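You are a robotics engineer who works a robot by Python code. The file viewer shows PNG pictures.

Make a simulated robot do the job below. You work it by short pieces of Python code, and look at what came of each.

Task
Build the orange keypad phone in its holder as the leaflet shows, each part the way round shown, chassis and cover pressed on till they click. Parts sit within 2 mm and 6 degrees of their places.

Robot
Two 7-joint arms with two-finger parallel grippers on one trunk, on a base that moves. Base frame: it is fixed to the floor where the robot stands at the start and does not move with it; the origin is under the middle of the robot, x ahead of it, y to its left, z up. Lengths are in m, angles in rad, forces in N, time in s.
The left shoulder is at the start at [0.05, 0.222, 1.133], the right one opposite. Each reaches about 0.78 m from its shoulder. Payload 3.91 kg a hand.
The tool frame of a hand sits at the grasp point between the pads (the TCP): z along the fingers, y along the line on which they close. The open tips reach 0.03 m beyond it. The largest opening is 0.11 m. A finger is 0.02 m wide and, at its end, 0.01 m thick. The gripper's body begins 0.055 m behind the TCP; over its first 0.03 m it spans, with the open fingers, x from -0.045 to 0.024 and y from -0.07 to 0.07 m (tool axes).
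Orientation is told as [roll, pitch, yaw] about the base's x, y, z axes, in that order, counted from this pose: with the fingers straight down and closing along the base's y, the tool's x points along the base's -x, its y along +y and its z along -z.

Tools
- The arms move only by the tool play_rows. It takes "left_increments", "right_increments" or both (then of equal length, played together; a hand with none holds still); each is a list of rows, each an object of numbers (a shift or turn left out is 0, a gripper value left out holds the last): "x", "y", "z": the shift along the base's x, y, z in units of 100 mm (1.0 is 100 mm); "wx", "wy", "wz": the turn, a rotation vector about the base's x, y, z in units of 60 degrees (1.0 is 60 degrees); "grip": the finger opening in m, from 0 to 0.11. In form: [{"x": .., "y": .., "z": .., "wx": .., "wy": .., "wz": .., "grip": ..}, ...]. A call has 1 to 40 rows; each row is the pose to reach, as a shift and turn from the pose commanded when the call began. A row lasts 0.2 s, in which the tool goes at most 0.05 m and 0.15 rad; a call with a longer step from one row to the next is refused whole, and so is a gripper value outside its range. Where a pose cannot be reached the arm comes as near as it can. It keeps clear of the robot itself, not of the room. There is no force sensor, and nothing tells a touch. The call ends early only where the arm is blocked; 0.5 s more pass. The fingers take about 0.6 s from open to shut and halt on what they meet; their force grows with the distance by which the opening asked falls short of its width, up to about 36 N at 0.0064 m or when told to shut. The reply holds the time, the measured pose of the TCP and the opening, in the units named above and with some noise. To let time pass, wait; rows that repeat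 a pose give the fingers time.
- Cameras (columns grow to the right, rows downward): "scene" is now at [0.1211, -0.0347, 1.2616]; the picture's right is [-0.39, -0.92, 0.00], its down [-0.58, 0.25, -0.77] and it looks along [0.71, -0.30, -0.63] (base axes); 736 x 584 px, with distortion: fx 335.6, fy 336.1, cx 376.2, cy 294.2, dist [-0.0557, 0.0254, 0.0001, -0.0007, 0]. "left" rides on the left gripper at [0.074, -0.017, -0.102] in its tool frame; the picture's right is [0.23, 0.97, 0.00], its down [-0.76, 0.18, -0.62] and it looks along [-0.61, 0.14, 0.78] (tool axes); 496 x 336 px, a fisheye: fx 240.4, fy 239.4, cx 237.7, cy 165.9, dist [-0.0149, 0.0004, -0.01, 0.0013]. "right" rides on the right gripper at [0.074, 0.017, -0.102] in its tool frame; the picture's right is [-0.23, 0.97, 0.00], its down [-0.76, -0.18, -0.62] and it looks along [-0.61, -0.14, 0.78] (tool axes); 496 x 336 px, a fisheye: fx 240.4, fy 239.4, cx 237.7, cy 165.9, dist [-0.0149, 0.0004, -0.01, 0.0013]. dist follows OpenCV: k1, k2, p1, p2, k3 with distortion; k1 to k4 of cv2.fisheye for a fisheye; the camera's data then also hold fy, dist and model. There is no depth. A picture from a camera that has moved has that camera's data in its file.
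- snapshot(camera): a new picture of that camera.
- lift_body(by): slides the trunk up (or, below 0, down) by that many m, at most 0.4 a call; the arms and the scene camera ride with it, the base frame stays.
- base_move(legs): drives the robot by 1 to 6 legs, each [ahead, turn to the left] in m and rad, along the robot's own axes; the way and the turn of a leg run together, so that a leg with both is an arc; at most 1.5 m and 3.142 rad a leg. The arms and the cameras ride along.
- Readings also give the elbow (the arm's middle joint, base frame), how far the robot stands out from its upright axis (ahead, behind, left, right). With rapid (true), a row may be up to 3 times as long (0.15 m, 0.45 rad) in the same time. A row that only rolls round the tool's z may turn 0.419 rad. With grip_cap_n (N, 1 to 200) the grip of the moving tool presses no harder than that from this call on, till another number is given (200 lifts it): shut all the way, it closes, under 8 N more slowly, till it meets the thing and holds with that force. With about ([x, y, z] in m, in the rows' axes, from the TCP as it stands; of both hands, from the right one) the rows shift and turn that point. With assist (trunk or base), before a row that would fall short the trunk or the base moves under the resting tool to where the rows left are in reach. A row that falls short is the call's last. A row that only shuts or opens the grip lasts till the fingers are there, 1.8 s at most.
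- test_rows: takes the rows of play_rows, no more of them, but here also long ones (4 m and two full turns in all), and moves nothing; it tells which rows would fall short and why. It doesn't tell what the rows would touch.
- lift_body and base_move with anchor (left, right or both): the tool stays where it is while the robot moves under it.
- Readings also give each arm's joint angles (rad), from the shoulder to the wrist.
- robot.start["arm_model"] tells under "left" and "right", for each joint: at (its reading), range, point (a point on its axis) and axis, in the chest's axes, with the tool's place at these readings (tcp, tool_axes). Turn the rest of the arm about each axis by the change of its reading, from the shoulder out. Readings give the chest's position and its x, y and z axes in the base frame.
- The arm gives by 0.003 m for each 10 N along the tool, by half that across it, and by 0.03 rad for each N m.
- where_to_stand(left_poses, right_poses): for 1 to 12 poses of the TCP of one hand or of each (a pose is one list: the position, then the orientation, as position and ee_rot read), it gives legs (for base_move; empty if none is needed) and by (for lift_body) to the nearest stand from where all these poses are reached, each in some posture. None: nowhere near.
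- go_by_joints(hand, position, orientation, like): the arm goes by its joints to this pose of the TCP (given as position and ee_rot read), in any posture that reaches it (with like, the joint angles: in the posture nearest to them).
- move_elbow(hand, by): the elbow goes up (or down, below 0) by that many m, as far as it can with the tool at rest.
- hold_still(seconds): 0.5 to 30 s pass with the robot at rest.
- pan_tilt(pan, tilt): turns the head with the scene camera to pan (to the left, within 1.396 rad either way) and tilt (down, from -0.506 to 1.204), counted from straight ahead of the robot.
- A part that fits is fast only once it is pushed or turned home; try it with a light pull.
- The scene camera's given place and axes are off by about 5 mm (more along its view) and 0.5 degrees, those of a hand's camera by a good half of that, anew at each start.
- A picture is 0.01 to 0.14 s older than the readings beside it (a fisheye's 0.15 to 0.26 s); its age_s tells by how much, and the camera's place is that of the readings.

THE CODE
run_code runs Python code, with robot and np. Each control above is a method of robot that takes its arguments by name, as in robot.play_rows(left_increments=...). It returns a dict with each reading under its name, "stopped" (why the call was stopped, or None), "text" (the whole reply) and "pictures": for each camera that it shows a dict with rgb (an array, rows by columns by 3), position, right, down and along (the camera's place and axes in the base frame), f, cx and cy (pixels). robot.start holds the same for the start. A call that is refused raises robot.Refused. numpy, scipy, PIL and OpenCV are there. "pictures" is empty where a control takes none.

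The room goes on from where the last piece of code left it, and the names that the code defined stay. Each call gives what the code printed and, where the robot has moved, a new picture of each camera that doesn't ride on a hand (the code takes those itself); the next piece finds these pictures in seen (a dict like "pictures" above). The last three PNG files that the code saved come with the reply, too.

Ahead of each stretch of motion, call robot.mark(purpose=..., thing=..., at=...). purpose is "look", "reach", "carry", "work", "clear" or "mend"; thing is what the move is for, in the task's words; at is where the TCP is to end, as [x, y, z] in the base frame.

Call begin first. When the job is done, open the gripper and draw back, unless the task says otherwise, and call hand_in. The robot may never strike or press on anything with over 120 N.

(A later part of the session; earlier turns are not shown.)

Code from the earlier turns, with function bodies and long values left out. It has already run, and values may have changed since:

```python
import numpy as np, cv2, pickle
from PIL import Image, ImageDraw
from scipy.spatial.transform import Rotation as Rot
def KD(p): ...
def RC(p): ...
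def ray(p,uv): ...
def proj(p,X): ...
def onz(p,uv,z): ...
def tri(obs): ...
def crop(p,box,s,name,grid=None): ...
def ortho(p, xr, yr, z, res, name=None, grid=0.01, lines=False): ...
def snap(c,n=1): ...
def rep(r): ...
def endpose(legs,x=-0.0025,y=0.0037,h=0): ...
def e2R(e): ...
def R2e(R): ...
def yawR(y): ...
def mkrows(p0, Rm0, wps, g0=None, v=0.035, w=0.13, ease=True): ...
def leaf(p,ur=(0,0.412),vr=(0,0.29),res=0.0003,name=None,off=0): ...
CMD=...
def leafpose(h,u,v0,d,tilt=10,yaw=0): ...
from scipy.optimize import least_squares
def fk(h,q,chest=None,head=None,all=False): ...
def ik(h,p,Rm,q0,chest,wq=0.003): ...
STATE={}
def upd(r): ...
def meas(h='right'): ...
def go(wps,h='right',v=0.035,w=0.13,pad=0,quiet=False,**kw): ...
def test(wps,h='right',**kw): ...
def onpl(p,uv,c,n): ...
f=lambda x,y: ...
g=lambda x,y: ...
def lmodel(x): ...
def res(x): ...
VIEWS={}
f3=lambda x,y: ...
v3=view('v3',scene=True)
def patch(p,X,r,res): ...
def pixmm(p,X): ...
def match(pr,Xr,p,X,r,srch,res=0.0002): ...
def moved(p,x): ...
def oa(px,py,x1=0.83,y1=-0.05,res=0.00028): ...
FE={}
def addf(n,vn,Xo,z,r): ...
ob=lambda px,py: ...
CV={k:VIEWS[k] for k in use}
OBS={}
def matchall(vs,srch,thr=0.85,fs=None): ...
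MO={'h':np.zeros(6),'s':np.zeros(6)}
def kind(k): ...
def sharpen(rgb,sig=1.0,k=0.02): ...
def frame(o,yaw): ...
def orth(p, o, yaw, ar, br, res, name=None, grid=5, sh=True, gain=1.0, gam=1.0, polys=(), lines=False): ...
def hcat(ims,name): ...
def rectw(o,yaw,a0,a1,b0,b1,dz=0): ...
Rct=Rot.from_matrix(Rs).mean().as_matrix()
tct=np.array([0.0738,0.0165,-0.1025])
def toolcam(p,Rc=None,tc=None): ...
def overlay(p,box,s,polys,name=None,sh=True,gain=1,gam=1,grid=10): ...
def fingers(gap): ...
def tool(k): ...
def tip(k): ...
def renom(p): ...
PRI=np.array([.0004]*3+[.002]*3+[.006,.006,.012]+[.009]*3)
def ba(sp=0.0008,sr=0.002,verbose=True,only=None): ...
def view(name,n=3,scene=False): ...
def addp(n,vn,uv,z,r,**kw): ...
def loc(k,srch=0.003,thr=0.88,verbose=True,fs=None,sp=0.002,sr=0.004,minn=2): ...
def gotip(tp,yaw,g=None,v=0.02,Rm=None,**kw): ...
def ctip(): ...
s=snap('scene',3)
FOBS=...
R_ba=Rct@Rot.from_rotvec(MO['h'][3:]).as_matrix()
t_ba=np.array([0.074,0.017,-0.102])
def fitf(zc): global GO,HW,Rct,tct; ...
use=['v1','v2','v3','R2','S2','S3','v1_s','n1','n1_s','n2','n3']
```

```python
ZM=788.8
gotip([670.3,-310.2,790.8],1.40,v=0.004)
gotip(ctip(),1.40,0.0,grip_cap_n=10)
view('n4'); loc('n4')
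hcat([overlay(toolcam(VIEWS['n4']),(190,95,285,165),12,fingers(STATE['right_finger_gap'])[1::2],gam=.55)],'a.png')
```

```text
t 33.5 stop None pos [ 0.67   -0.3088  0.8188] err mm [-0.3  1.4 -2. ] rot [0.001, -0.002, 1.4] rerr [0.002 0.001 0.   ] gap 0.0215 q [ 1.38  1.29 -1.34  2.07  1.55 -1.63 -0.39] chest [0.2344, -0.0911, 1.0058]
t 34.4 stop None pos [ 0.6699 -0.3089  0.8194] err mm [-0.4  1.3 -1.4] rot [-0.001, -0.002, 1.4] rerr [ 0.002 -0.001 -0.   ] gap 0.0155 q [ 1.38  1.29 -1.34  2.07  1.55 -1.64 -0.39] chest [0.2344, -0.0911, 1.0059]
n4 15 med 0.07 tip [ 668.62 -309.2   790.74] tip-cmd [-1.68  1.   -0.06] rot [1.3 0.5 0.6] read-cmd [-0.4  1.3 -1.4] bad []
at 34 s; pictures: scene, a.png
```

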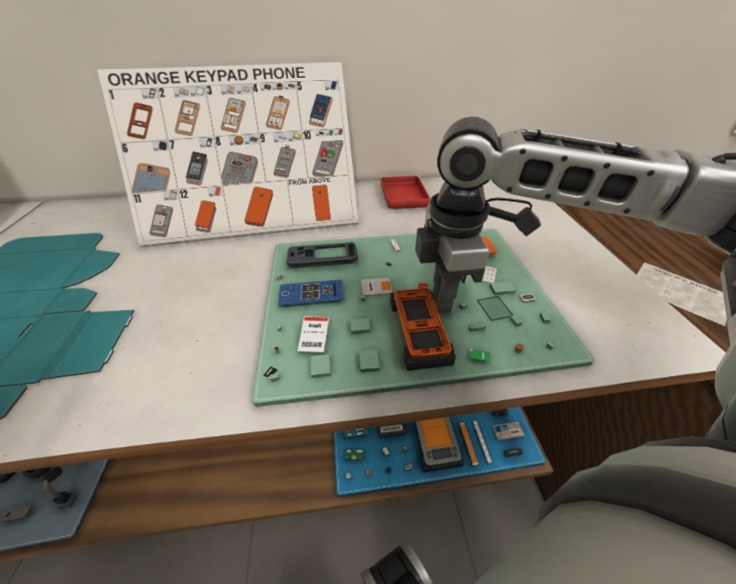

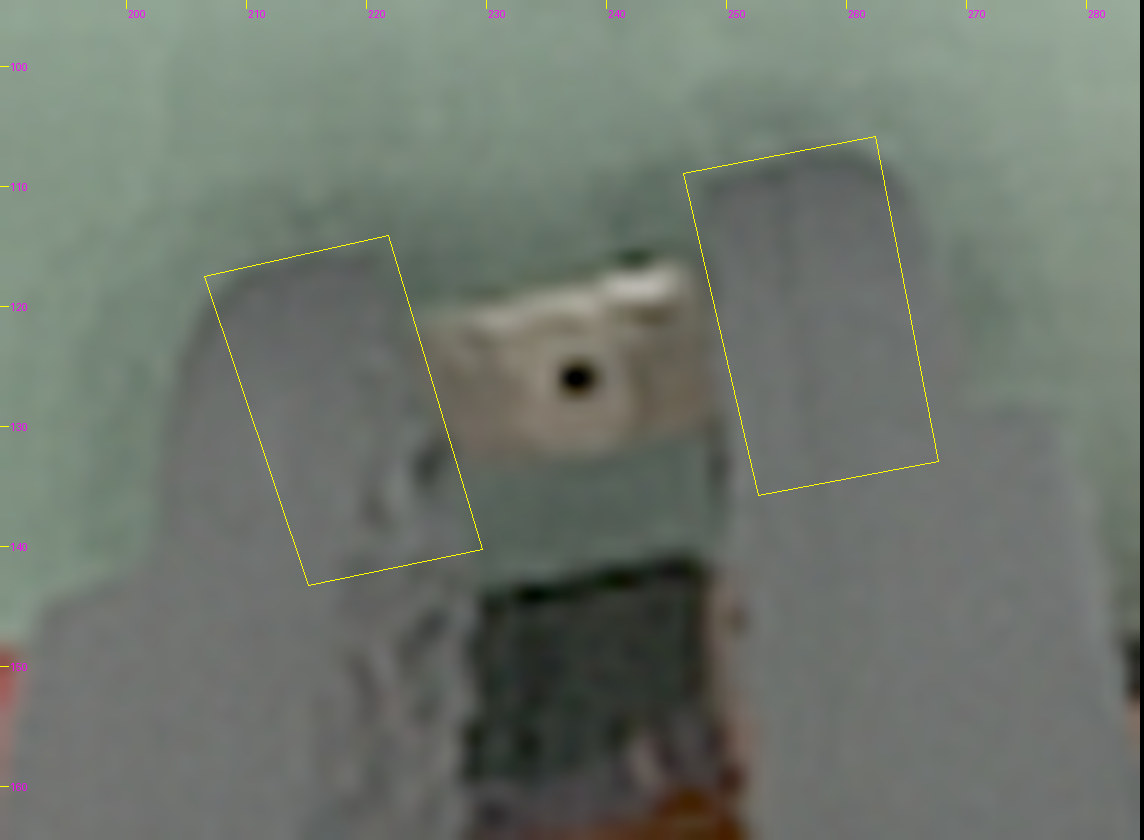

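```python
FE['navi']['gone']=True
PO=np.array([0.6348,-0.2562,0.8075]); PY=-0.175
def prof(k,o,yaw,axis,span,rng,res=0.05,sh=True):
    # profile across an edge; axis 'a': varies along a, averaged over b in span
    p=CV[k]; o,ea,eb=frame(o,yaw); s=np.arange(rng[0],rng[1],res); t=np.linspace(span[0],span[1],max(5,int(abs(span[1]-span[0])*3)))
    e1,e2=(ea,eb) if axis=='a' else (eb,ea)
    X=o+(s[:,None,None]*e1+t[None,:,None]*e2)/1000
    uv=proj(p,X.reshape(-1,3)).reshape(len(s),len(t),2).astype(np.float32)
    if sh and 'shp' not in VIEWS[k]: VIEWS[k]['shp']=sharpen(VIEWS[k]['rgb'],1.0,0.02)
    a=cv2.remap(VIEWS[k]['shp'] if sh else p['rgb'].astype(np.float32),uv[...,0],uv[...,1],cv2.INTER_LANCZOS4)
    return s,a.mean(1)
def plot(curves,name,W=1500,H=230,step=2):
    im=Image.new('RGB',(W,H*len(curves)),'white'); d=ImageDraw.Draw(im)
    for i,(title,cs) in enumerate(curves):
        lo=min(c[0].min() for c in cs); hi=max(c[0].max() for c in cs); top=max(c[1].max() for c in cs)*1.05
        for x in np.arange(np.ceil(lo/step)*step,hi,step):
            X=(x-lo)/(hi-lo)*W; d.line([X,i*H,X,i*H+H],fill=(220,220,220)); d.text((X+1,i*H+H-12),'%g'%x,fill='black')
        for c,col in zip(cs,['red','blue','green','black','orange','purple']):
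            d.line([((x-lo)/(hi-lo)*W,i*H+H-y/top*H) for x,y in zip(c[0],c[1])],fill=col)
        d.text((5,i*H+2),title,fill='black'); d.line([0,i*H,W,i*H],fill='black')
    im.save(name)
def pc(k,axis,span,rng,o=None,yaw=None,ch=0):
    s,a=prof(k,PO if o is None else o,PY if yaw is None else yaw,axis,span,rng); return s,a[:,ch]
o,ea,eb=frame(PO,PY)
for k in('v1','v2','v3','n1','n2','v1_s'): d=(CV[k]['position']-o)*1000; print(k,round(d@ea),round(d@eb),round(d[2]))
hcat([orth(CV[k],PO,PY,(-68,68),(-32,32),0.125,gain=1.4,lines=True) for k in('v2','v3','n1')],'a.png')
plot([('a navi: v2 red,v3 blue,n1 green,n2 black',[pc(k,'a',(-4,4),(-24,6)) for k in('v2','v3','n1','n2')]),('a top',[pc(k,'a',(-4,4),(36,66)) for k in('v2','v3','n1')]),('a bottom',[pc(k,'a',(2,8),(-66,-36)) for k in('v3','n1')]),('b navi',[pc(k,'b',(-11,-8),(-30,30)) for k in('v2','v3','n1')]),('b display',[pc(k,'b',(5,15),(-30,30)) for k in('v2','v3','n1','v1')])],'b.png')
```

```text
v1 58 165 216
v2 5 41 171
v3 -58 -1 165
n1 28 -120 144
n2 27 -117 117
v1_s -302 97 322
at 34 s; pictures: a.png, b.png
```

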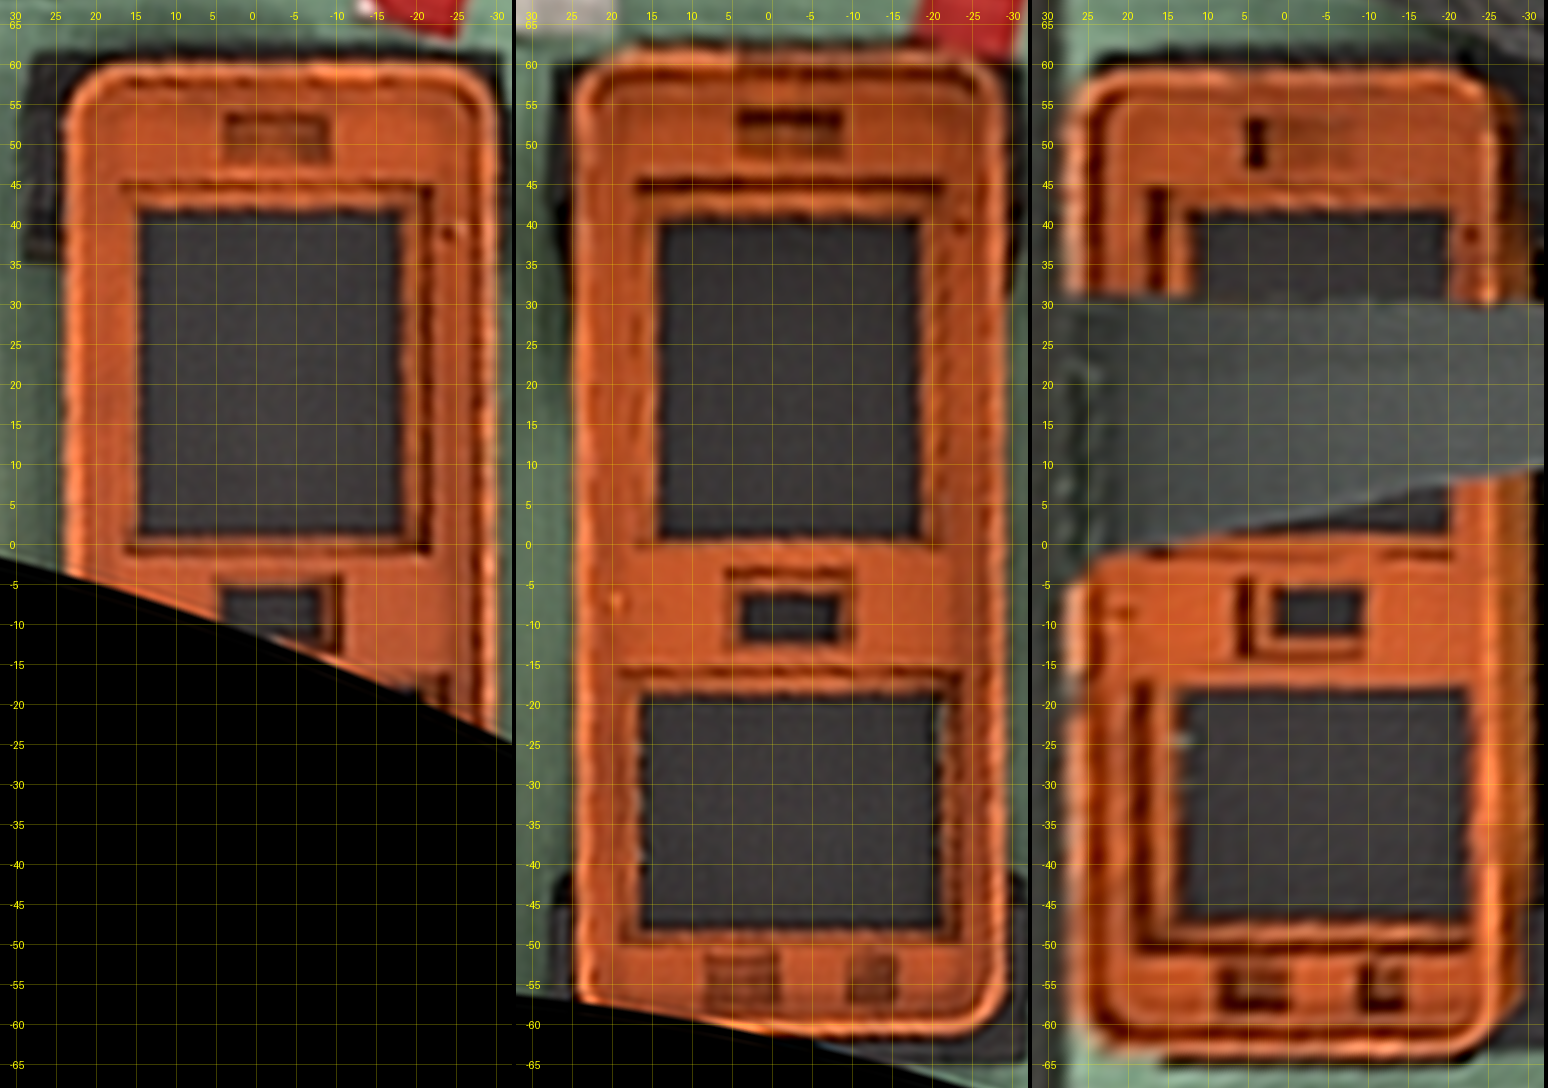

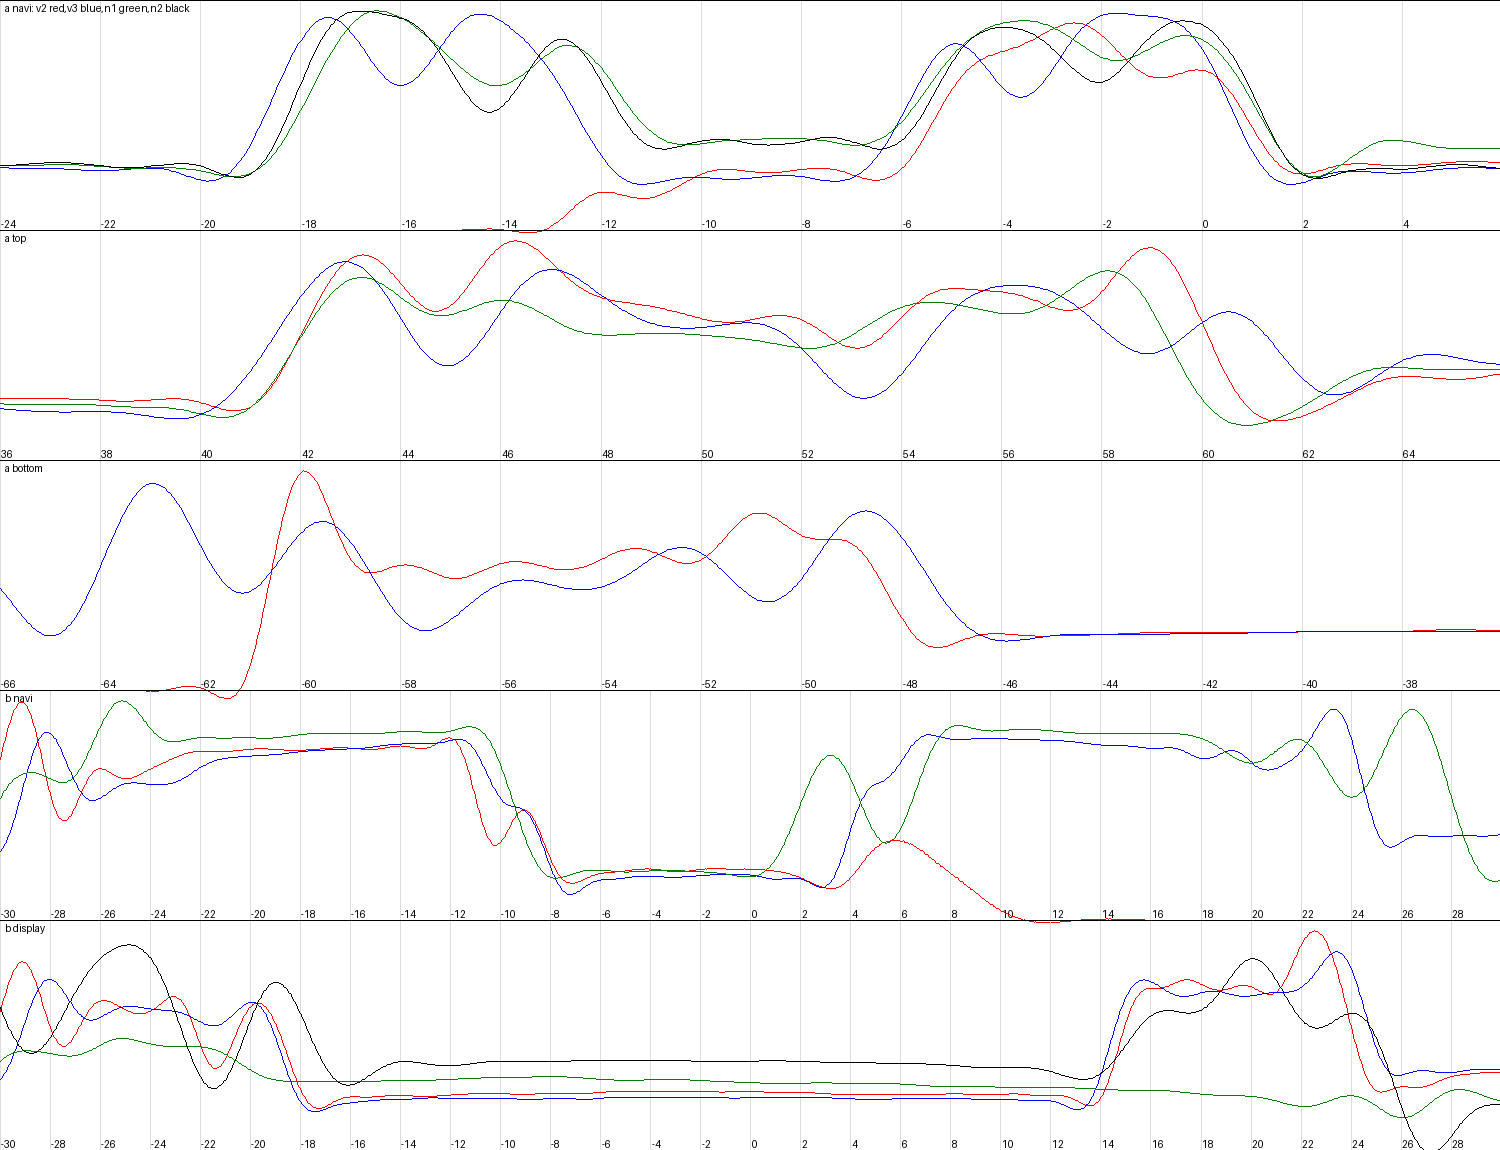

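```python
o,ea,eb=frame(PO,PY); PO=o+eb*(-0.0023); PO[2]=0.8082
def ph(a,b,dz=0):
    o,ea,eb=frame(PO,PY); return o*1000+a*ea+b*eb+np.array([0,0,dz])
def toph(X):
    o,ea,eb=frame(PO,PY); d=np.array(X)-o*1000; return np.array([d@ea,d@eb,d[2]])
def intool(uv,h):
    # point at h mm above the tips -> tool coords (mm), z measured from the tips
    c=toolcam(v3); X=onz(c,uv,0.03-h/1000)[0]*1000; X[2]-=30; return X
HELD=intool((237.0,125.5),1.86); print(HELD)
def tipfor(a,b,dz,yaw):
    X=ph(a,b,dz); d=yawR(yaw)@HELD; return X-np.array([d[0],d[1],0])
def heldat(k):
    p,Rm=tool(k); X=tip(k)*1000+Rm@HELD; e=R2e(Rm); r=toph(X); return r.round(2),round(toph(tip(k)*1000)[2],2),np.round([e[0],e[1],(e[2]-PY+np.pi)%(2*np.pi)-np.pi],4)
def W(tp,yaw,g=None,v=None):
    Rm=yawR(yaw) if np.isscalar(yaw) else yaw
    t=(np.array(tp,float)/1000-Rm[:,2]*0.03,Rm,g)
    return t if v is None else t+(v,)
c=ctip(); t=tipfor(-8.9,0,12,PY)+[-1,-1,0]
robot.mark(purpose='carry',thing='navigation key',at=(t/1000+[0,0,.03]).tolist())
go([W(c+[0,0,12],1.40,v=0.012),W(c+[0,0,36],1.32,v=0.025),W(t+[0,0,8],PY+0.08),W(t,PY,v=0.006)],w=0.14,pad=1)
view('n5',scene=True); loc('n5'); print(heldat('n5'))
crop(VIEWS['n5'],(0,0,496,230),3,'a.png',50)
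hcat([overlay(toolcam(VIEWS['n5']),(190,85,285,165),12,fingers(STATE['right_finger_gap'])[1::2],gam=.7)],'b.png')
```

```text
[ 0.89891777 -0.28560465 -1.86      ]
t 37.9 stop None pos [ 0.6266 -0.2561  0.849 ] err mm [ 1.   1.7 -1.2] rot [-0.003, 0.003, -0.178] rerr [-0.002  0.003 -0.003] gap 0.0155 q [ 1.48  1.18 -1.34  2.22  1.63 -1.71  1.46] chest [0.2341, -0.0902, 1.0064]
n5 5 med 0.1 tip [ 625.8  -256.78  821.44] tip-cmd [0.23 1.01 1.24] rot [-2.9 -1.1  9.6] read-cmd [ 1.   1.7 -1.2] bad []
(array([-9.66, -0.13, 15.1 ]), np.float64(13.24), array([-0.0026, -0.0016,  0.0096]))
at 38 s; pictures: scene, a.png, b.png
```

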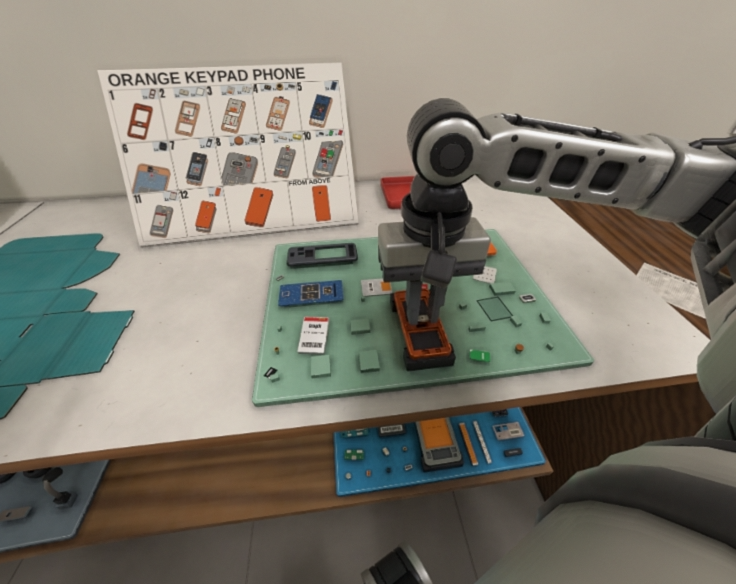

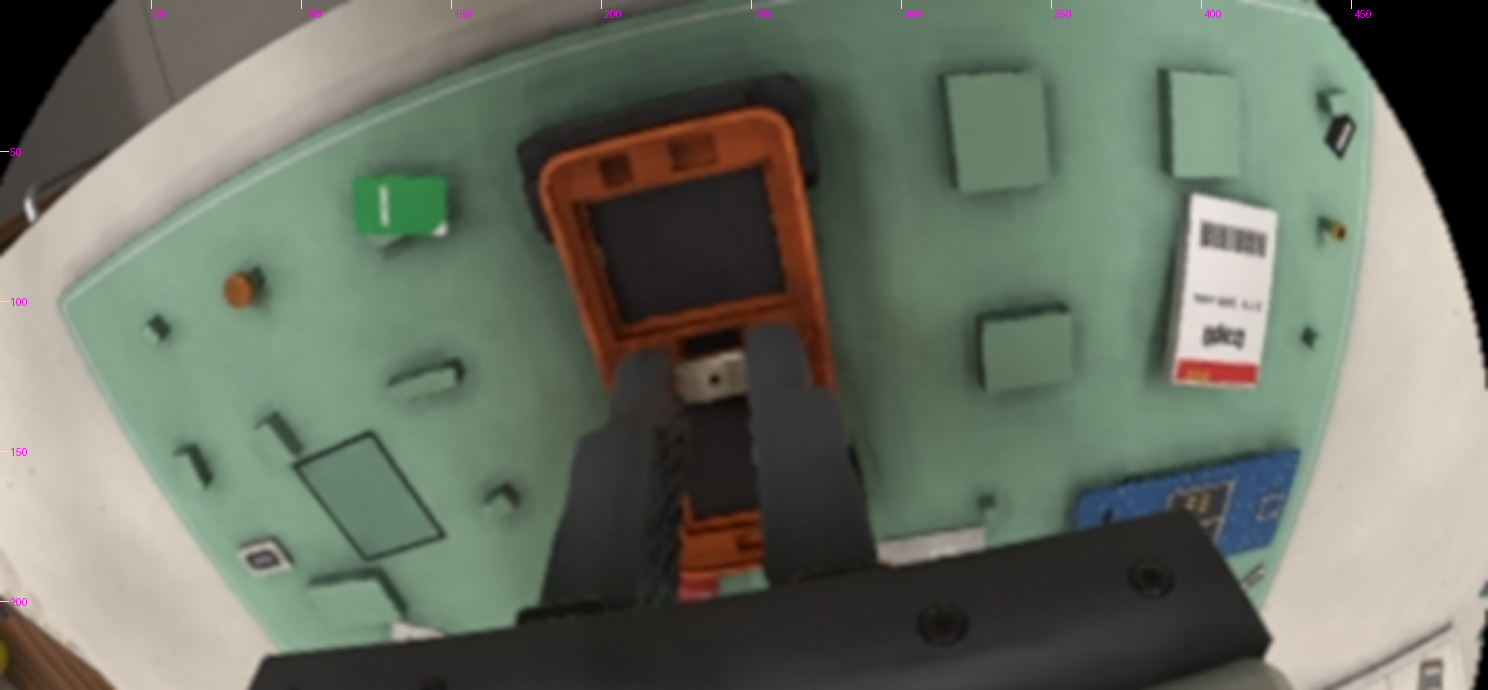

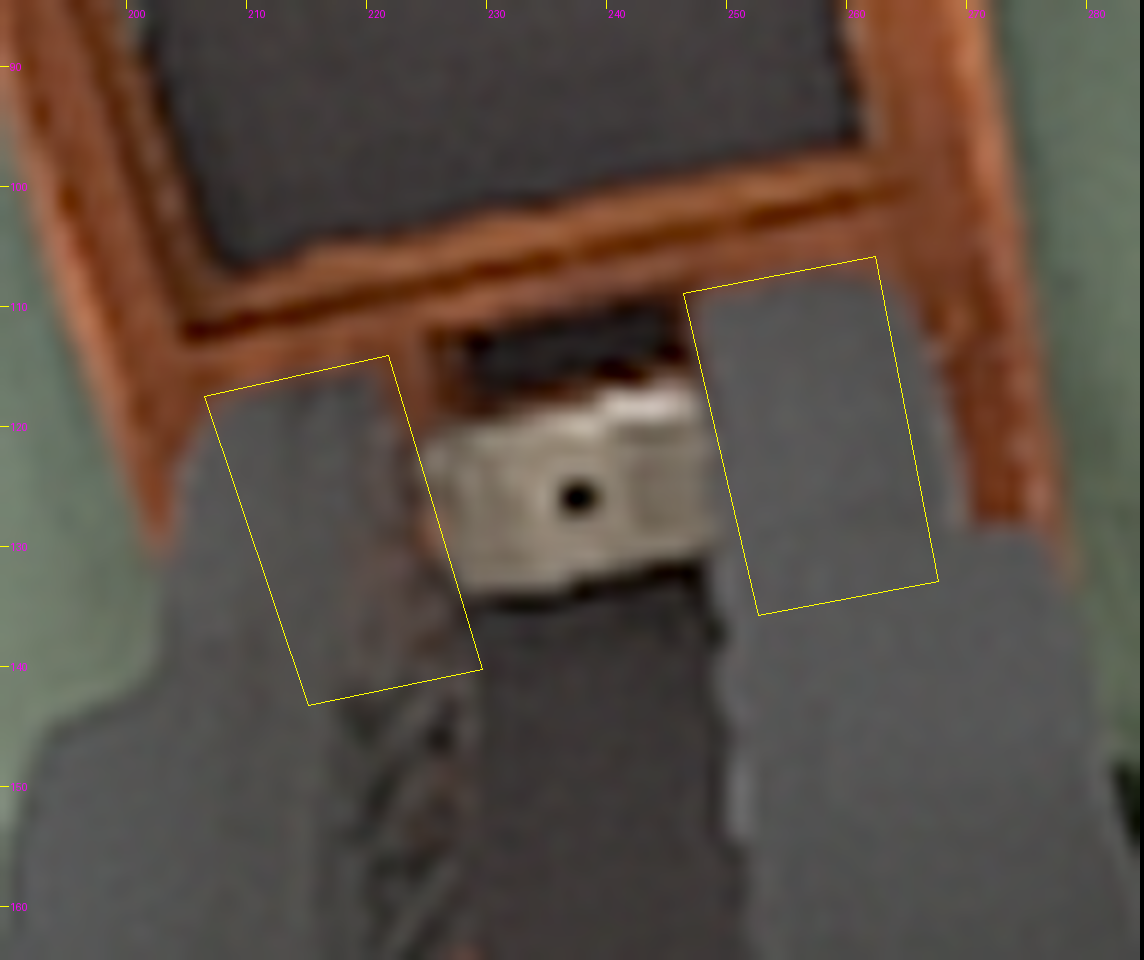

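```python
def rebundle(use,srch=0.002,thr=0.87,verbose=True,rematch=None):
    global PO,PY,ZM
    old={k:CV[k]['position'].copy() for k in ('v2','v3','n1')}; oldR=RC(CV['v3']); oldF={n:F['X'].copy() for n,F in FE.items() if F.get('n',0)>=4}
    for it in range(2):
        matchall(use if rematch is None else rematch,srch if it==0 else 0.0012,thr); ba(verbose=verbose and it==1,only=use)
    A=np.array(list(old.values())+list(oldF.values())); B=np.array([CV[k]['position'] for k in old]+[FE[n]['X'] for n in oldF])
    w=1/(0.05+np.linalg.norm(A-PO,axis=1))**2; w/=w.sum(); ma,mb=w@A,w@B
    Rr,_=Rot.align_vectors(B-mb,A-ma,weights=w); s=np.sqrt((w@((B-mb)**2).sum(1))/(w@((A-ma)**2).sum(1)))
    PO2=mb+s*Rr.apply(PO-ma); ZM+=(PO2[2]-PO[2])*1000+(1-s)*19; print('shift',((PO2-PO)*1000).round(2),'rot',(Rr.as_rotvec()*1000).round(1),'scale',round(s,4)); PO=PO2; PY+=Rr.as_rotvec()[2]
for n in ['p_usb','p_mic','p_k1','p_k2','p_k3','p_k4','p_ear','p_w4','p_w2','gsim','gsimc','vib','l1','l2','l3']:
    FE.pop(n); [OBS.pop(k) for k in list(OBS) if k[1]==n]
def addph(n,vn,a,b,dz,r,**kw):
    X=ph(a,b,dz)/1000; FE[n]=dict(ref=vn,uv=proj(CV[vn],X)[0],X=X,r=r,sz=0.1,**kw)
addph('p_usb','n5',-54.5,6,-1,.006); addph('p_mic','n5',-54.5,-10,-1,.005); addph('p_k3','n5',-48.5,-19,-2.5,.004); addph('p_k4','n5',-48.5,19,-2.5,.004); addph('p_k1','n5',-19,19,-2.5,.0035); addph('p_k2','n5',-19,-19,-2.5,.0035); addph('p_c1','n5',-58,-23,3,.005); addph('p_c2','n5',-58,23,3,.005)
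for n,px,py,z,r in [('gsim',384,206,.798,.006),('gsimc',440,229,.798,.004),('vib',240,290,.798,.007),('mic',1337,231,.797,.005),('l1',443,536,.7894,.005),('l2',367,561,.7894,.005),('l3',294,465,.7894,.005),('bat_t',1223,336,.803,.008),('bat_r',1200,376,.805,.006),('ped4',1026,347,.797,.018),('ped5',997,130,.797,.02),('ped6',1203,123,.797,.02),('ped7',157,328,.794,.007),('ped8',1309,337,.793,.006),('ped1',986,501,.793,.006),('ped9',195,465,.794,.011)]:
    addp(n,'n5',f3(px,py),z,r,sz=0.1)
use=use+['n5','n5_s']
rebundle(use,0.004)
for n,F in FE.items():
    if F['ref']=='n5': print(n,toph(F['X']*1000).round(1),F['n'],end='; ')
print(); loc('n5'); print(heldat('n5'))
orth(CV['n5'],PO,PY,(-66,10),(-32,32),0.08,'a.png',gain=1.4,polys=[(rectw(PO,PY,-50.8,-15.9,-21.6,21.6),'cyan'),(rectw(PO,PY,-14.35,-3.4,-8.4,8.4),'cyan'),(rectw(PO,PY,-60.3,58.8,-25.15,25.15,3),'yellow')])
```

```text
hand [ 0.2  0.   0.   0.1  0.1 -0.5] scene [ -0.1  -1.7  -1.3 -10.9   6.1   2.4]
R2 25 med 0.11 d [-0.9 -1.3  1.4] [ 0.4 -1.9  2.2] []
S2 24 med 0.13 d  [-0.3  0.4 -0.3] []
S3 23 med 0.14 d  [ 0.3 -0.1 -0.3] []
n1 18 med 0.06 d [-0.4 -0.9 -1.3] [ 1.2  0.8 -0.2] ['p_k2']
n1_s 18 med 0.1 d  [0.  0.1 0.3] ['bat_r']
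n2 16 med 0.05 d [-1.   0.9 -0.1] [ 0.5 -1.4  0.1] []
n3 16 med 0.07 d [-1.2  1.7  1.2] [-0.6 -3.7 -1.9] []
n5 29 med 0.07 d [0.3 1.1 1.1] [ 0.   3.2 -7.8] []
n5_s 12 med 0.1 d  [ 0.1 -0.1  0.4] []
v1 23 med 0.07 d [-0.6 -1.1 -0.9] [ 0.4 -1.3  0.8] []
v1_s 22 med 0.1 d  [-0.6  0.1  0.1] []
v2 27 med 0.1 d [ 0.9  1.3 -0.5] [-1.5  1.2  2. ] ['p_w3']
v3 32 med 0.1 d [2.2 1.  0.1] [-0.5  0.3  0.9] []
shift [-0.01 -0.07 -0.24] rot [ 0.4  0.4 -1.1] scale 1.0009
p_usb [-54.5   6.1  -0.8] 1; p_mic [-55.2  -9.4   2.8] 2; p_k3 [-48.9 -18.5  -0.5] 2; p_k4 [-48.9  19.   -0.6] 2; p_k1 [-19.   19.1  -2.3] 2; p_k2 [-19.  -18.8  -2.3] 3; p_c1 [-57.9 -23.1   2.7] 2; p_c2 [-58.   23.1   3.2] 1; gsim [-61.1 -68.7 -11.7] 10; gsimc [-50.7 -56.8 -11.9] 2; vib [ -55.6 -121.1  -12.1] 2; mic [-17.1 188.7  -9.9] 2; l1 [  44.8 -101.9  -18.8] 5; l2 [  49.5 -136.5  -18.7] 2; l3 [   1.9 -135.   -11.9] 2; bat_t [ 11.6 139.4  -4.4] 8; bat_r [ 22.7 131.9  -2.8] 7; ped4 [ 11.7  79.3 -12.6] 2; ped5 [-46.9  73.9 -12.3] 2; ped6 [-47.3 133.6 -12.7] 2; ped7 [ -56.  -166.7  -18.6] 8; ped8 [ 23.2 189.9 -17.4] 7; ped1 [ 67.6  70.  -18.2] 6; ped9 [  -5.7 -184.5  -18. ] 5; 
n5 27 med 0.07 tip [ 625.83 -256.77  821.29] tip-cmd [0.25 1.03 1.09] rot [-2.3  1.3  8.6] read-cmd [ 1.   1.7 -1.2] bad []
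(array([-9.64, -0.05, 15.18]), np.float64(13.32), array([-0.0025,  0.0009,  0.0097]))
at 38 s; pictures: a.png
```

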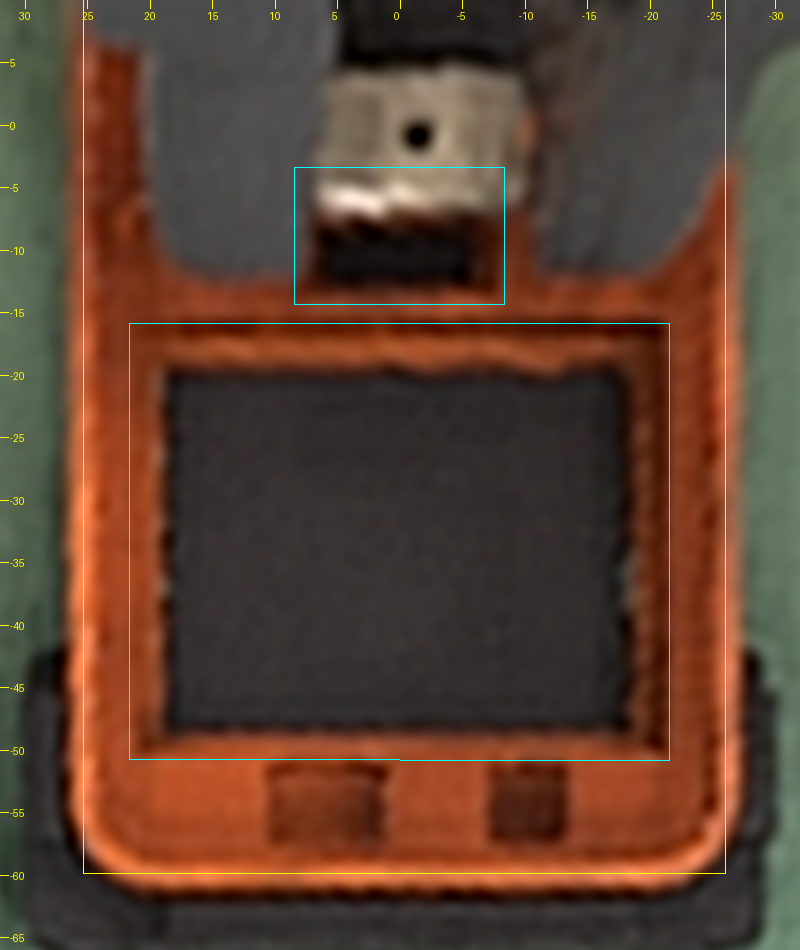

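```python
def step(k,a,b,dz,dyaw=0,name=None,v=0.006,pad=1,yawgain=1.0,g=None,gain=1.0,**kw):
    # move so that the held point comes to (a,b), tips at dz over the deck, tool yaw PY+dyaw; k = last view
    hp,tz,e=heldat(k); o,ea,eb=frame(PO,PY)
    d=gain*((a-hp[0])*ea+(b-hp[1])*eb)+np.array([0,0,dz-tz])
    ey=(dyaw-e[2]+np.pi)%(2*np.pi)-np.pi
    Rn=Rot.from_rotvec([0,0,ey*yawgain]).as_matrix()@CMD['right'][1]
    print('move',d.round(2),round(ey*yawgain,4))
    go([W(ctip()+d,Rn,g)],v=v,pad=pad,**kw)
    if name: view(name); loc(name); print('HELD at',heldat(name))
step('n5',-8.9,0,3.0,name='n6',yawgain=0.3)
orth(CV['n6'],PO,PY,(-30,10),(-32,32),0.06,'a.png',gain=1.4,polys=[(rectw(PO,PY,-50.8,-15.9,-21.6,21.6),'cyan'),(rectw(PO,PY,-14.35,-3.4,-8.4,8.4),'cyan')])
```

```text
move [  0.74  -0.08 -10.32] -0.0029
t 39.0 stop None pos [ 0.6254 -0.2575  0.8397] err mm [-0.9  0.4 -0.2] rot [-0.003, 0.003, -0.178] rerr [-0.002  0.003 -0.   ] gap 0.0155 q [ 1.45  1.19 -1.36  2.23  1.6  -1.69  1.46] chest [0.2341, -0.0902, 1.0064]
n6 25 med 0.19 tip [ 624.86 -257.37  810.16] tip-cmd [-1.45  0.5   0.28] rot [-1.9  1.6 -0.5] read-cmd [-0.9  0.4 -0.2] bad ['ped8']
HELD at (array([-10.49,  -0.8 ,   4.05]), np.float64(2.19), array([-0.0021,  0.0013, -0.0024]))
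at 39 s; pictures: scene, a.png
```

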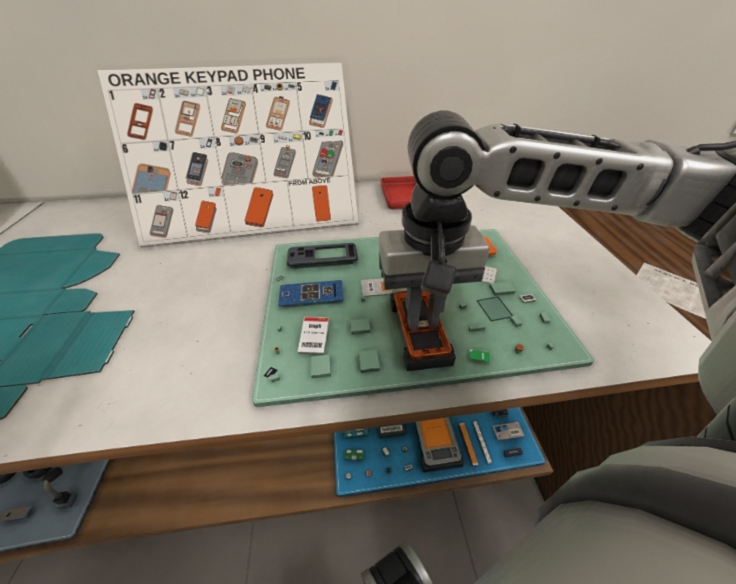

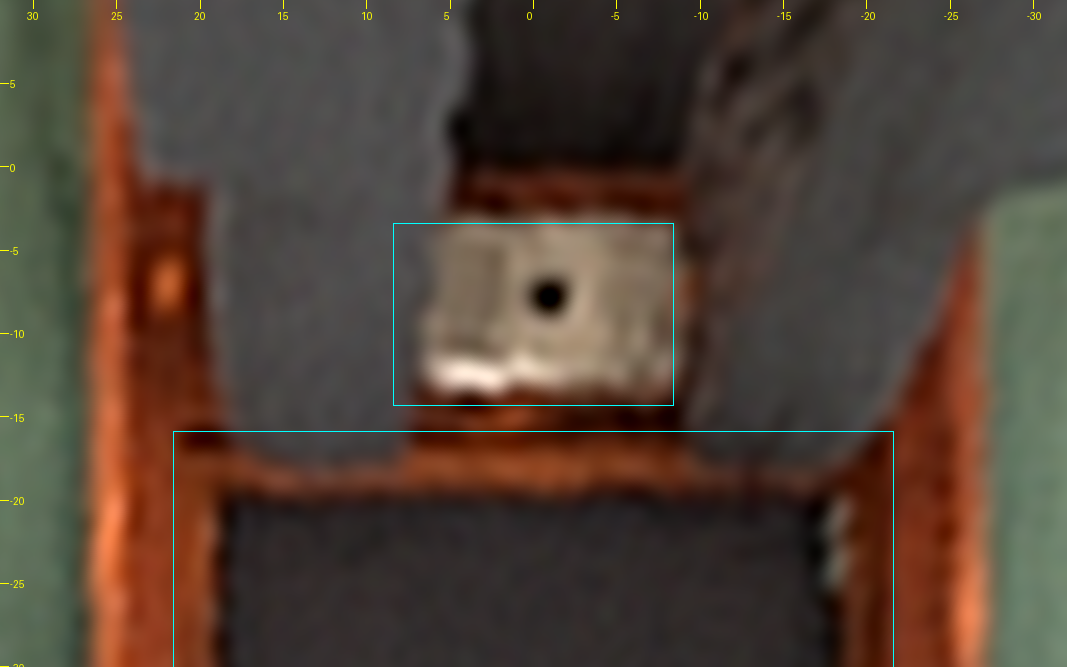

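```python
step('n6',-8.9,0,2.4,name='n7',yawgain=0.0)
```

```text
move [1.71 0.51 0.21] 0.0
t 39.4 stop None pos [ 0.628  -0.2565  0.8396] err mm [-0.   0.9 -0.5] rot [-0.003, 0.003, -0.178] rerr [-0.002  0.003 -0.   ] gap 0.0155 q [ 1.45  1.18 -1.36  2.22  1.6  -1.69  1.45] chest [0.2341, -0.0902, 1.0064]
n7 25 med 0.13 tip [ 625.66 -257.16  810.35] tip-cmd [-2.36  0.2   0.26] rot [-2.2  2.3 -0.5] read-cmd [-0.   0.9 -0.5] bad []
HELD at (array([-9.73, -0.45,  4.25]), np.float64(2.39), array([-0.0026,  0.0019, -0.0023]))
at 39 s; pictures: scene
```

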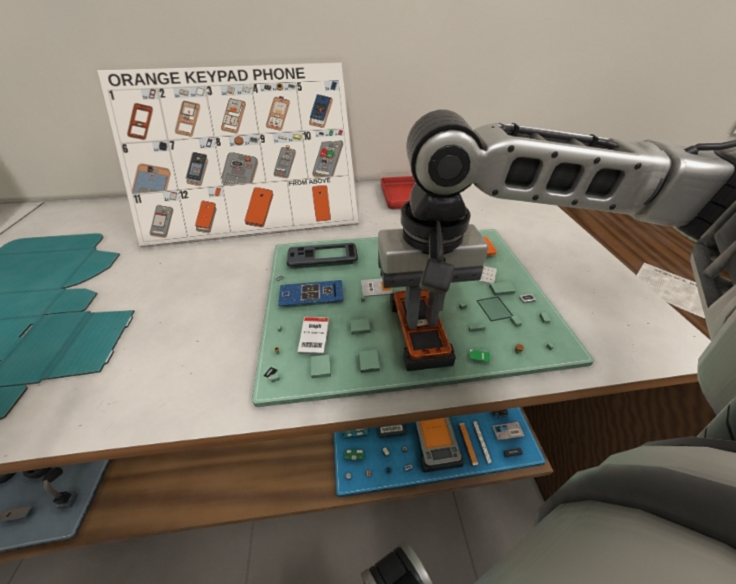

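```python
r=robot.hold_still(seconds=0.5); upd(r); print(r['t']); view('n8'); loc('n8'); print(heldat('n8'))
for k in ('n1','n1b','n2','n3','n4','n5','n6','n7','n8'):
    p=VIEWS[k]; Rm=p['cmd'][1]; pt,Rt=fk('right',p['q'],p['chest'],0.244)
    print(k,'reading',((p['tcp']-p['cmd'][0])*1000).round(1),'repcam',((p['rep']['position']-Rm@np.array([.0738,.0165,-.1025])-p['cmd'][0])*1000).round(1),'fk',((pt-p['cmd'][0])*1000).round(1),'vis',((tool(k)[0]-p['cmd'][0])*1000).round(1),p['q'])
```

```text
39.9
n8 24 med 0.12 tip [ 627.27 -257.16  810.31] tip-cmd [-0.74  0.2   0.22] rot [-2.1  2.6  0. ] read-cmd [-0.   0.9 -0.5] bad []
(array([-8.15, -0.17,  4.21]), np.float64(2.35), array([-0.0025,  0.0022, -0.0018]))
n1 reading [ 0.7 -0.1 -1.5] repcam [ 0.2 -1.1 -1.4] fk [ 1.4 -0.7 -1.8] vis [-0.4 -0.9 -1.3] [ 1.438  1.288 -1.312  2.058  1.6   -1.702 -0.387]
n1b reading [ 0.7  0.  -1.4] repcam [ 0.2 -0.9 -1.3] fk [ 1.4 -0.7 -1.8] vis [ 0.3  0.4 -2.7] [ 1.438  1.288 -1.312  2.058  1.6   -1.702 -0.387]
n2 reading [ 0.1  1.  -1.2] repcam [ 0.2  1.2 -1.1] fk [ 0.8  0.8 -1.2] vis [-1.   0.9 -0.1] [ 1.379  1.285 -1.342  2.066  1.545 -1.634 -0.38 ]
n3 reading [0.1 1.4 1. ] repcam [-1.2  1.3  1.9] fk [0.3 2.2 0.2] vis [-1.2  1.7  1.2] [ 1.374  1.286 -1.342  2.066  1.543 -1.628 -0.384]
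n4 reading [-0.4  1.3 -1.4] repcam [-0.6  0.7 -1.1] fk [ 0.4  1.1 -1.7] vis [-1.7  1.  -0.1] [ 1.377  1.29  -1.339  2.066  1.546 -1.635 -0.386]
n5 reading [ 1.   1.7 -1.2] repcam [ 1.6  2.3 -0.2] fk [ 1.3  3.  -2.2] vis [0.3 1.1 1.1] [ 1.478  1.183 -1.344  2.224  1.63  -1.707  1.461]
n6 reading [-0.9  0.4 -0.2] repcam [2.  1.6 0.7] fk [-0.4  2.  -2. ] vis [-1.4  0.6  0.3] [ 1.454  1.19  -1.356  2.231  1.604 -1.686  1.457]
n7 reading [-0.   0.9 -0.5] repcam [ 1.8  1.4 -1.2] fk [ 0.4  2.1 -2.1] vis [-2.3  0.3  0.3] [ 1.454  1.185 -1.356  2.22   1.604 -1.686  1.452]
n8 reading [-0.   0.9 -0.5] repcam [ 1.7  1.4 -1.2] fk [ 0.4  2.1 -2.1] vis [-0.7  0.3  0.2] [ 1.454  1.185 -1.356  2.22   1.604 -1.686  1.452]
at 40 s; pictures: scene
```

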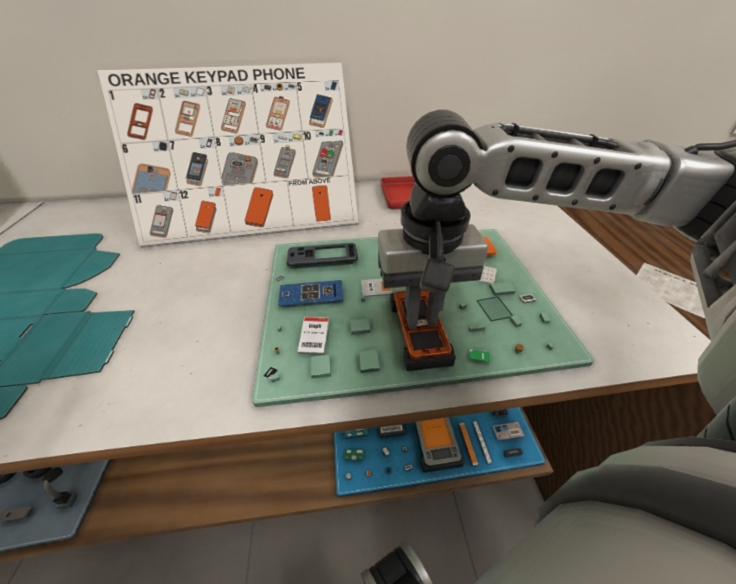

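```python
step('n8',-8.75,0,2.0,name='n9',yawgain=0.0,pad=3); print(VIEWS['n9']['q'])
```

```text
move [-0.56  0.27 -0.35] 0.0
t 40.8 stop None pos [ 0.6279 -0.2566  0.8396] err mm [ 0.4  0.5 -0.1] rot [-0.003, 0.003, -0.178] rerr [-0.002  0.003 -0.   ] gap 0.0155 q [ 1.45  1.19 -1.36  2.22  1.6  -1.69  1.45] chest [0.2341, -0.0902, 1.0064]
n9 25 med 0.17 tip [ 627.23 -257.22  810.31] tip-cmd [-0.23 -0.13  0.57] rot [-2.1  2.7 -0.2] read-cmd [ 0.4  0.5 -0.1] bad ['bat_r', 'ped8']
HELD at (array([-8.18, -0.24,  4.21]), np.float64(2.34), array([-0.0025,  0.0023, -0.002 ]))
[ 1.454  1.187 -1.356  2.22   1.604 -1.686  1.452]
at 41 s; pictures: scene
```

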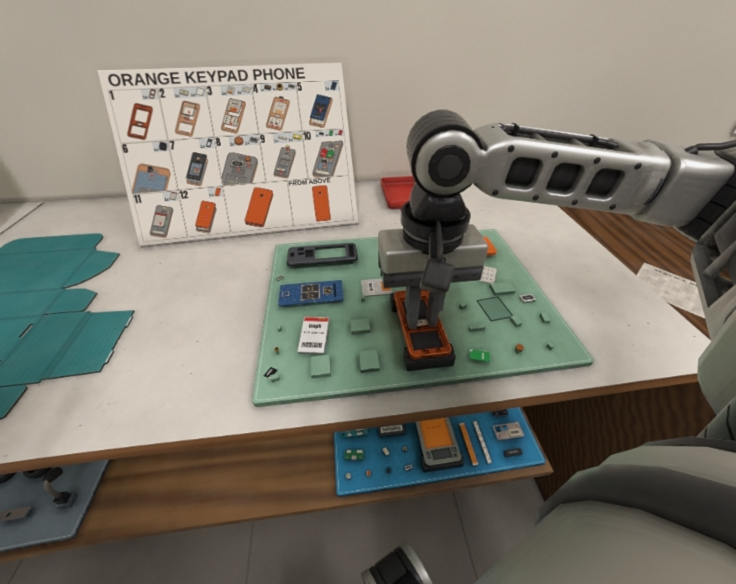

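```python
o,ea,eb=frame(PO,PY); p0=meas()[0].copy()
for i in range(5):
    go([W(ctip()-0.3*ea+0.08*eb,CMD['right'][1])],quiet=True,pad=1)
    d=(meas()[0]-p0)*1000; print(STATE['t'],round(d@ea,2),round(d@eb,2),round(d[2],2),STATE['right_joint angles'])
    if d@ea<-0.45: break
```

```text
41.4 -0.48 0.42 -1.2 [1.452, 1.187, -1.356, 2.225, 1.602, -1.684, 1.456]
at 41 s; pictures: scene
```

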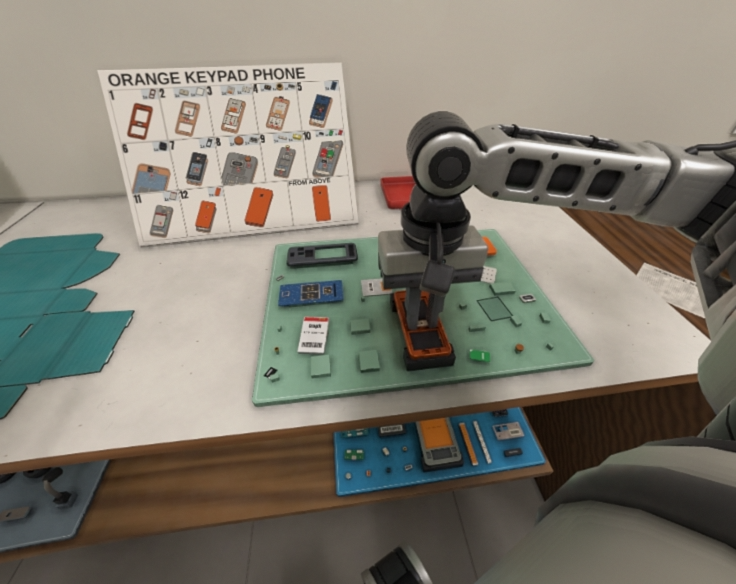

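```python
r=robot.hold_still(seconds=0.5); upd(r); print(r['t']); view('n10'); loc('n10'); print(heldat('n10'))
def dbg(ks):
  for k in ks:
    p=VIEWS[k]; Rm=p['cmd'][1]; pt,Rt=fk('right',p['q'],p['chest'],0.244)
    print(k,'cmd',(p['cmd'][0]*1000).round(1),'reading',((p['tcp']-p['cmd'][0])*1000).round(1),'repcam',((p['rep']['position']-Rm@np.array([.0738,.0165,-.1025])-p['cmd'][0])*1000).round(1),'fk',((pt-p['cmd'][0])*1000).round(1),'vis',((tool(k)[0]-p['cmd'][0])*1000).round(1),p['q'])
dbg(['n6','n8','n9','n10'])
orth(CV['n10'],PO,PY,(-30,10),(-32,32),0.06,'a.png',gain=1.4,polys=[(rectw(PO,PY,-50.8,-15.9,-21.6,21.6),'cyan'),(rectw(PO,PY,-14.35,-3.4,-8.4,8.4),'cyan')])
```

```text
41.9
n10 25 med 0.13 tip [ 626.25 -256.91  809.3 ] tip-cmd [-0.92  0.05 -0.44] rot [-2.1  1.9 -0.1] read-cmd [ 0.2  0.9 -1.3] bad ['ped8']
(array([-9.2, -0.1,  3.2]), np.float64(1.34), array([-0.0024,  0.0015, -0.002 ]))
n6 cmd [ 626.3 -257.9  839.9] reading [-0.9  0.4 -0.2] repcam [2.  1.6 0.7] fk [-0.4  2.  -2. ] vis [-1.4  0.6  0.3] [ 1.454  1.19  -1.356  2.231  1.604 -1.686  1.457]
n8 cmd [ 628.  -257.4  840.1] reading [-0.   0.9 -0.5] repcam [ 1.7  1.4 -1.2] fk [ 0.4  2.1 -2.1] vis [-0.7  0.3  0.2] [ 1.454  1.185 -1.356  2.22   1.604 -1.686  1.452]
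n9 cmd [ 627.5 -257.1  839.7] reading [ 0.4  0.5 -0.1] repcam [ 2.3  1.1 -0.8] fk [ 1.1  1.2 -1.8] vis [-0.1 -0.1  0.6] [ 1.454  1.187 -1.356  2.22   1.604 -1.686  1.452]
n10 cmd [ 627.2 -257.   839.7] reading [ 0.2  0.9 -1.3] repcam [ 0.9  1.2 -1.3] fk [ 0.2  1.7 -2.5] vis [-0.9  0.1 -0.4] [ 1.452  1.187 -1.356  2.225  1.602 -1.684  1.456]
at 42 s; pictures: scene, a.png
```

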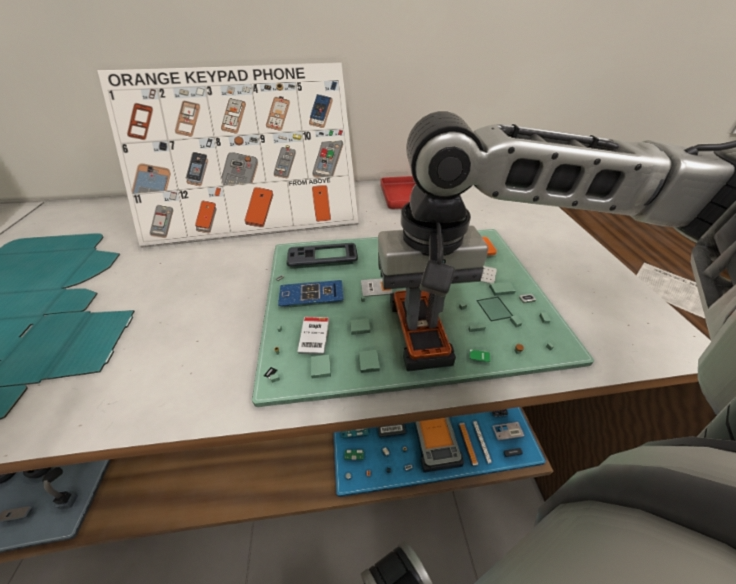

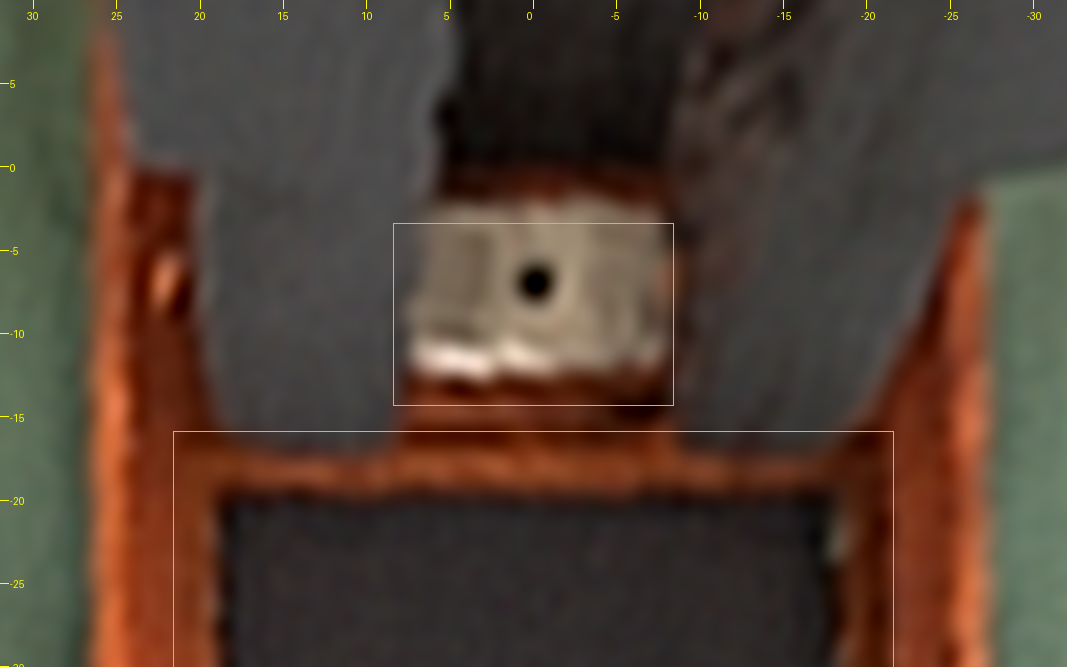

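```python
step('n10',-8.95,0,0.1,name='n11',yawgain=0.0,pad=3); dbg(['n11']); print(STATE['chest axes'])
orth(CV['n11'],PO,PY,(-30,10),(-32,32),0.06,'a.png',gain=1.4,polys=[(rectw(PO,PY,-50.8,-15.9,-21.6,21.6),'cyan'),(rectw(PO,PY,-14.35,-3.4,-8.4,8.4),'cyan')])
def heldpix(k0,k,uv,r=6):
    a=VIEWS[k0]['rgb'].astype(np.float32); b=VIEWS[k]['rgb'].astype(np.float32); up=8
    T=cv2.resize(cv2.getRectSubPix(a,(2*r+1,2*r+1),tuple(map(float,uv))),None,fx=up,fy=up,interpolation=cv2.INTER_CUBIC)
    I=cv2.resize(cv2.getRectSubPix(b,(2*r+11,2*r+11),tuple(map(float,uv))),None,fx=up,fy=up,interpolation=cv2.INTER_CUBIC)
    C=cv2.matchTemplate(I,T,cv2.TM_CCOEFF_NORMED); i,j=np.unravel_index(C.argmax(),C.shape); return (j/up-5,i/up-5,round(float(C.max()),2))
print(heldpix('n5','n11',(237,125.5),3))
```

```text
move [ 0.26  0.05 -1.24] 0.0
t 42.8 stop None pos [ 0.6276 -0.2557  0.8372] err mm [ 0.2  1.2 -1.3] rot [-0.001, 0.001, -0.178] rerr [-0.001  0.001 -0.   ] gap 0.0155 q [ 1.45  1.18 -1.36  2.22  1.6  -1.68  1.45] chest [0.234, -0.0901, 1.0064]
n11 24 med 0.26 tip [ 626.76 -256.88  809.33] tip-cmd [-0.67  0.03  0.83] rot [ 0.7 -6.3  1.3] read-cmd [ 0.2  1.2 -1.3] bad ['ped5']
HELD at (array([-8.71,  0.01,  3.22]), np.float64(1.36), array([ 0.0018, -0.0061, -0.0006]))
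n11 cmd [ 627.4 -256.9  838.5] reading [ 0.2  1.2 -1.3] repcam [ 1.3  2.  -0.1] fk [ 0.7  2.2 -1.7] vis [-0.9  0.   0.8] [ 1.45   1.185 -1.356  2.222  1.6   -1.682  1.454]
[[0.9704, 0.2416, 0.0001], [-0.2416, 0.9704, -0.0001], [-0.0001, 0.0001, 1.0]]
(np.float64(0.0), np.float64(-0.125), 1.0)
at 43 s; pictures: scene, a.png
```

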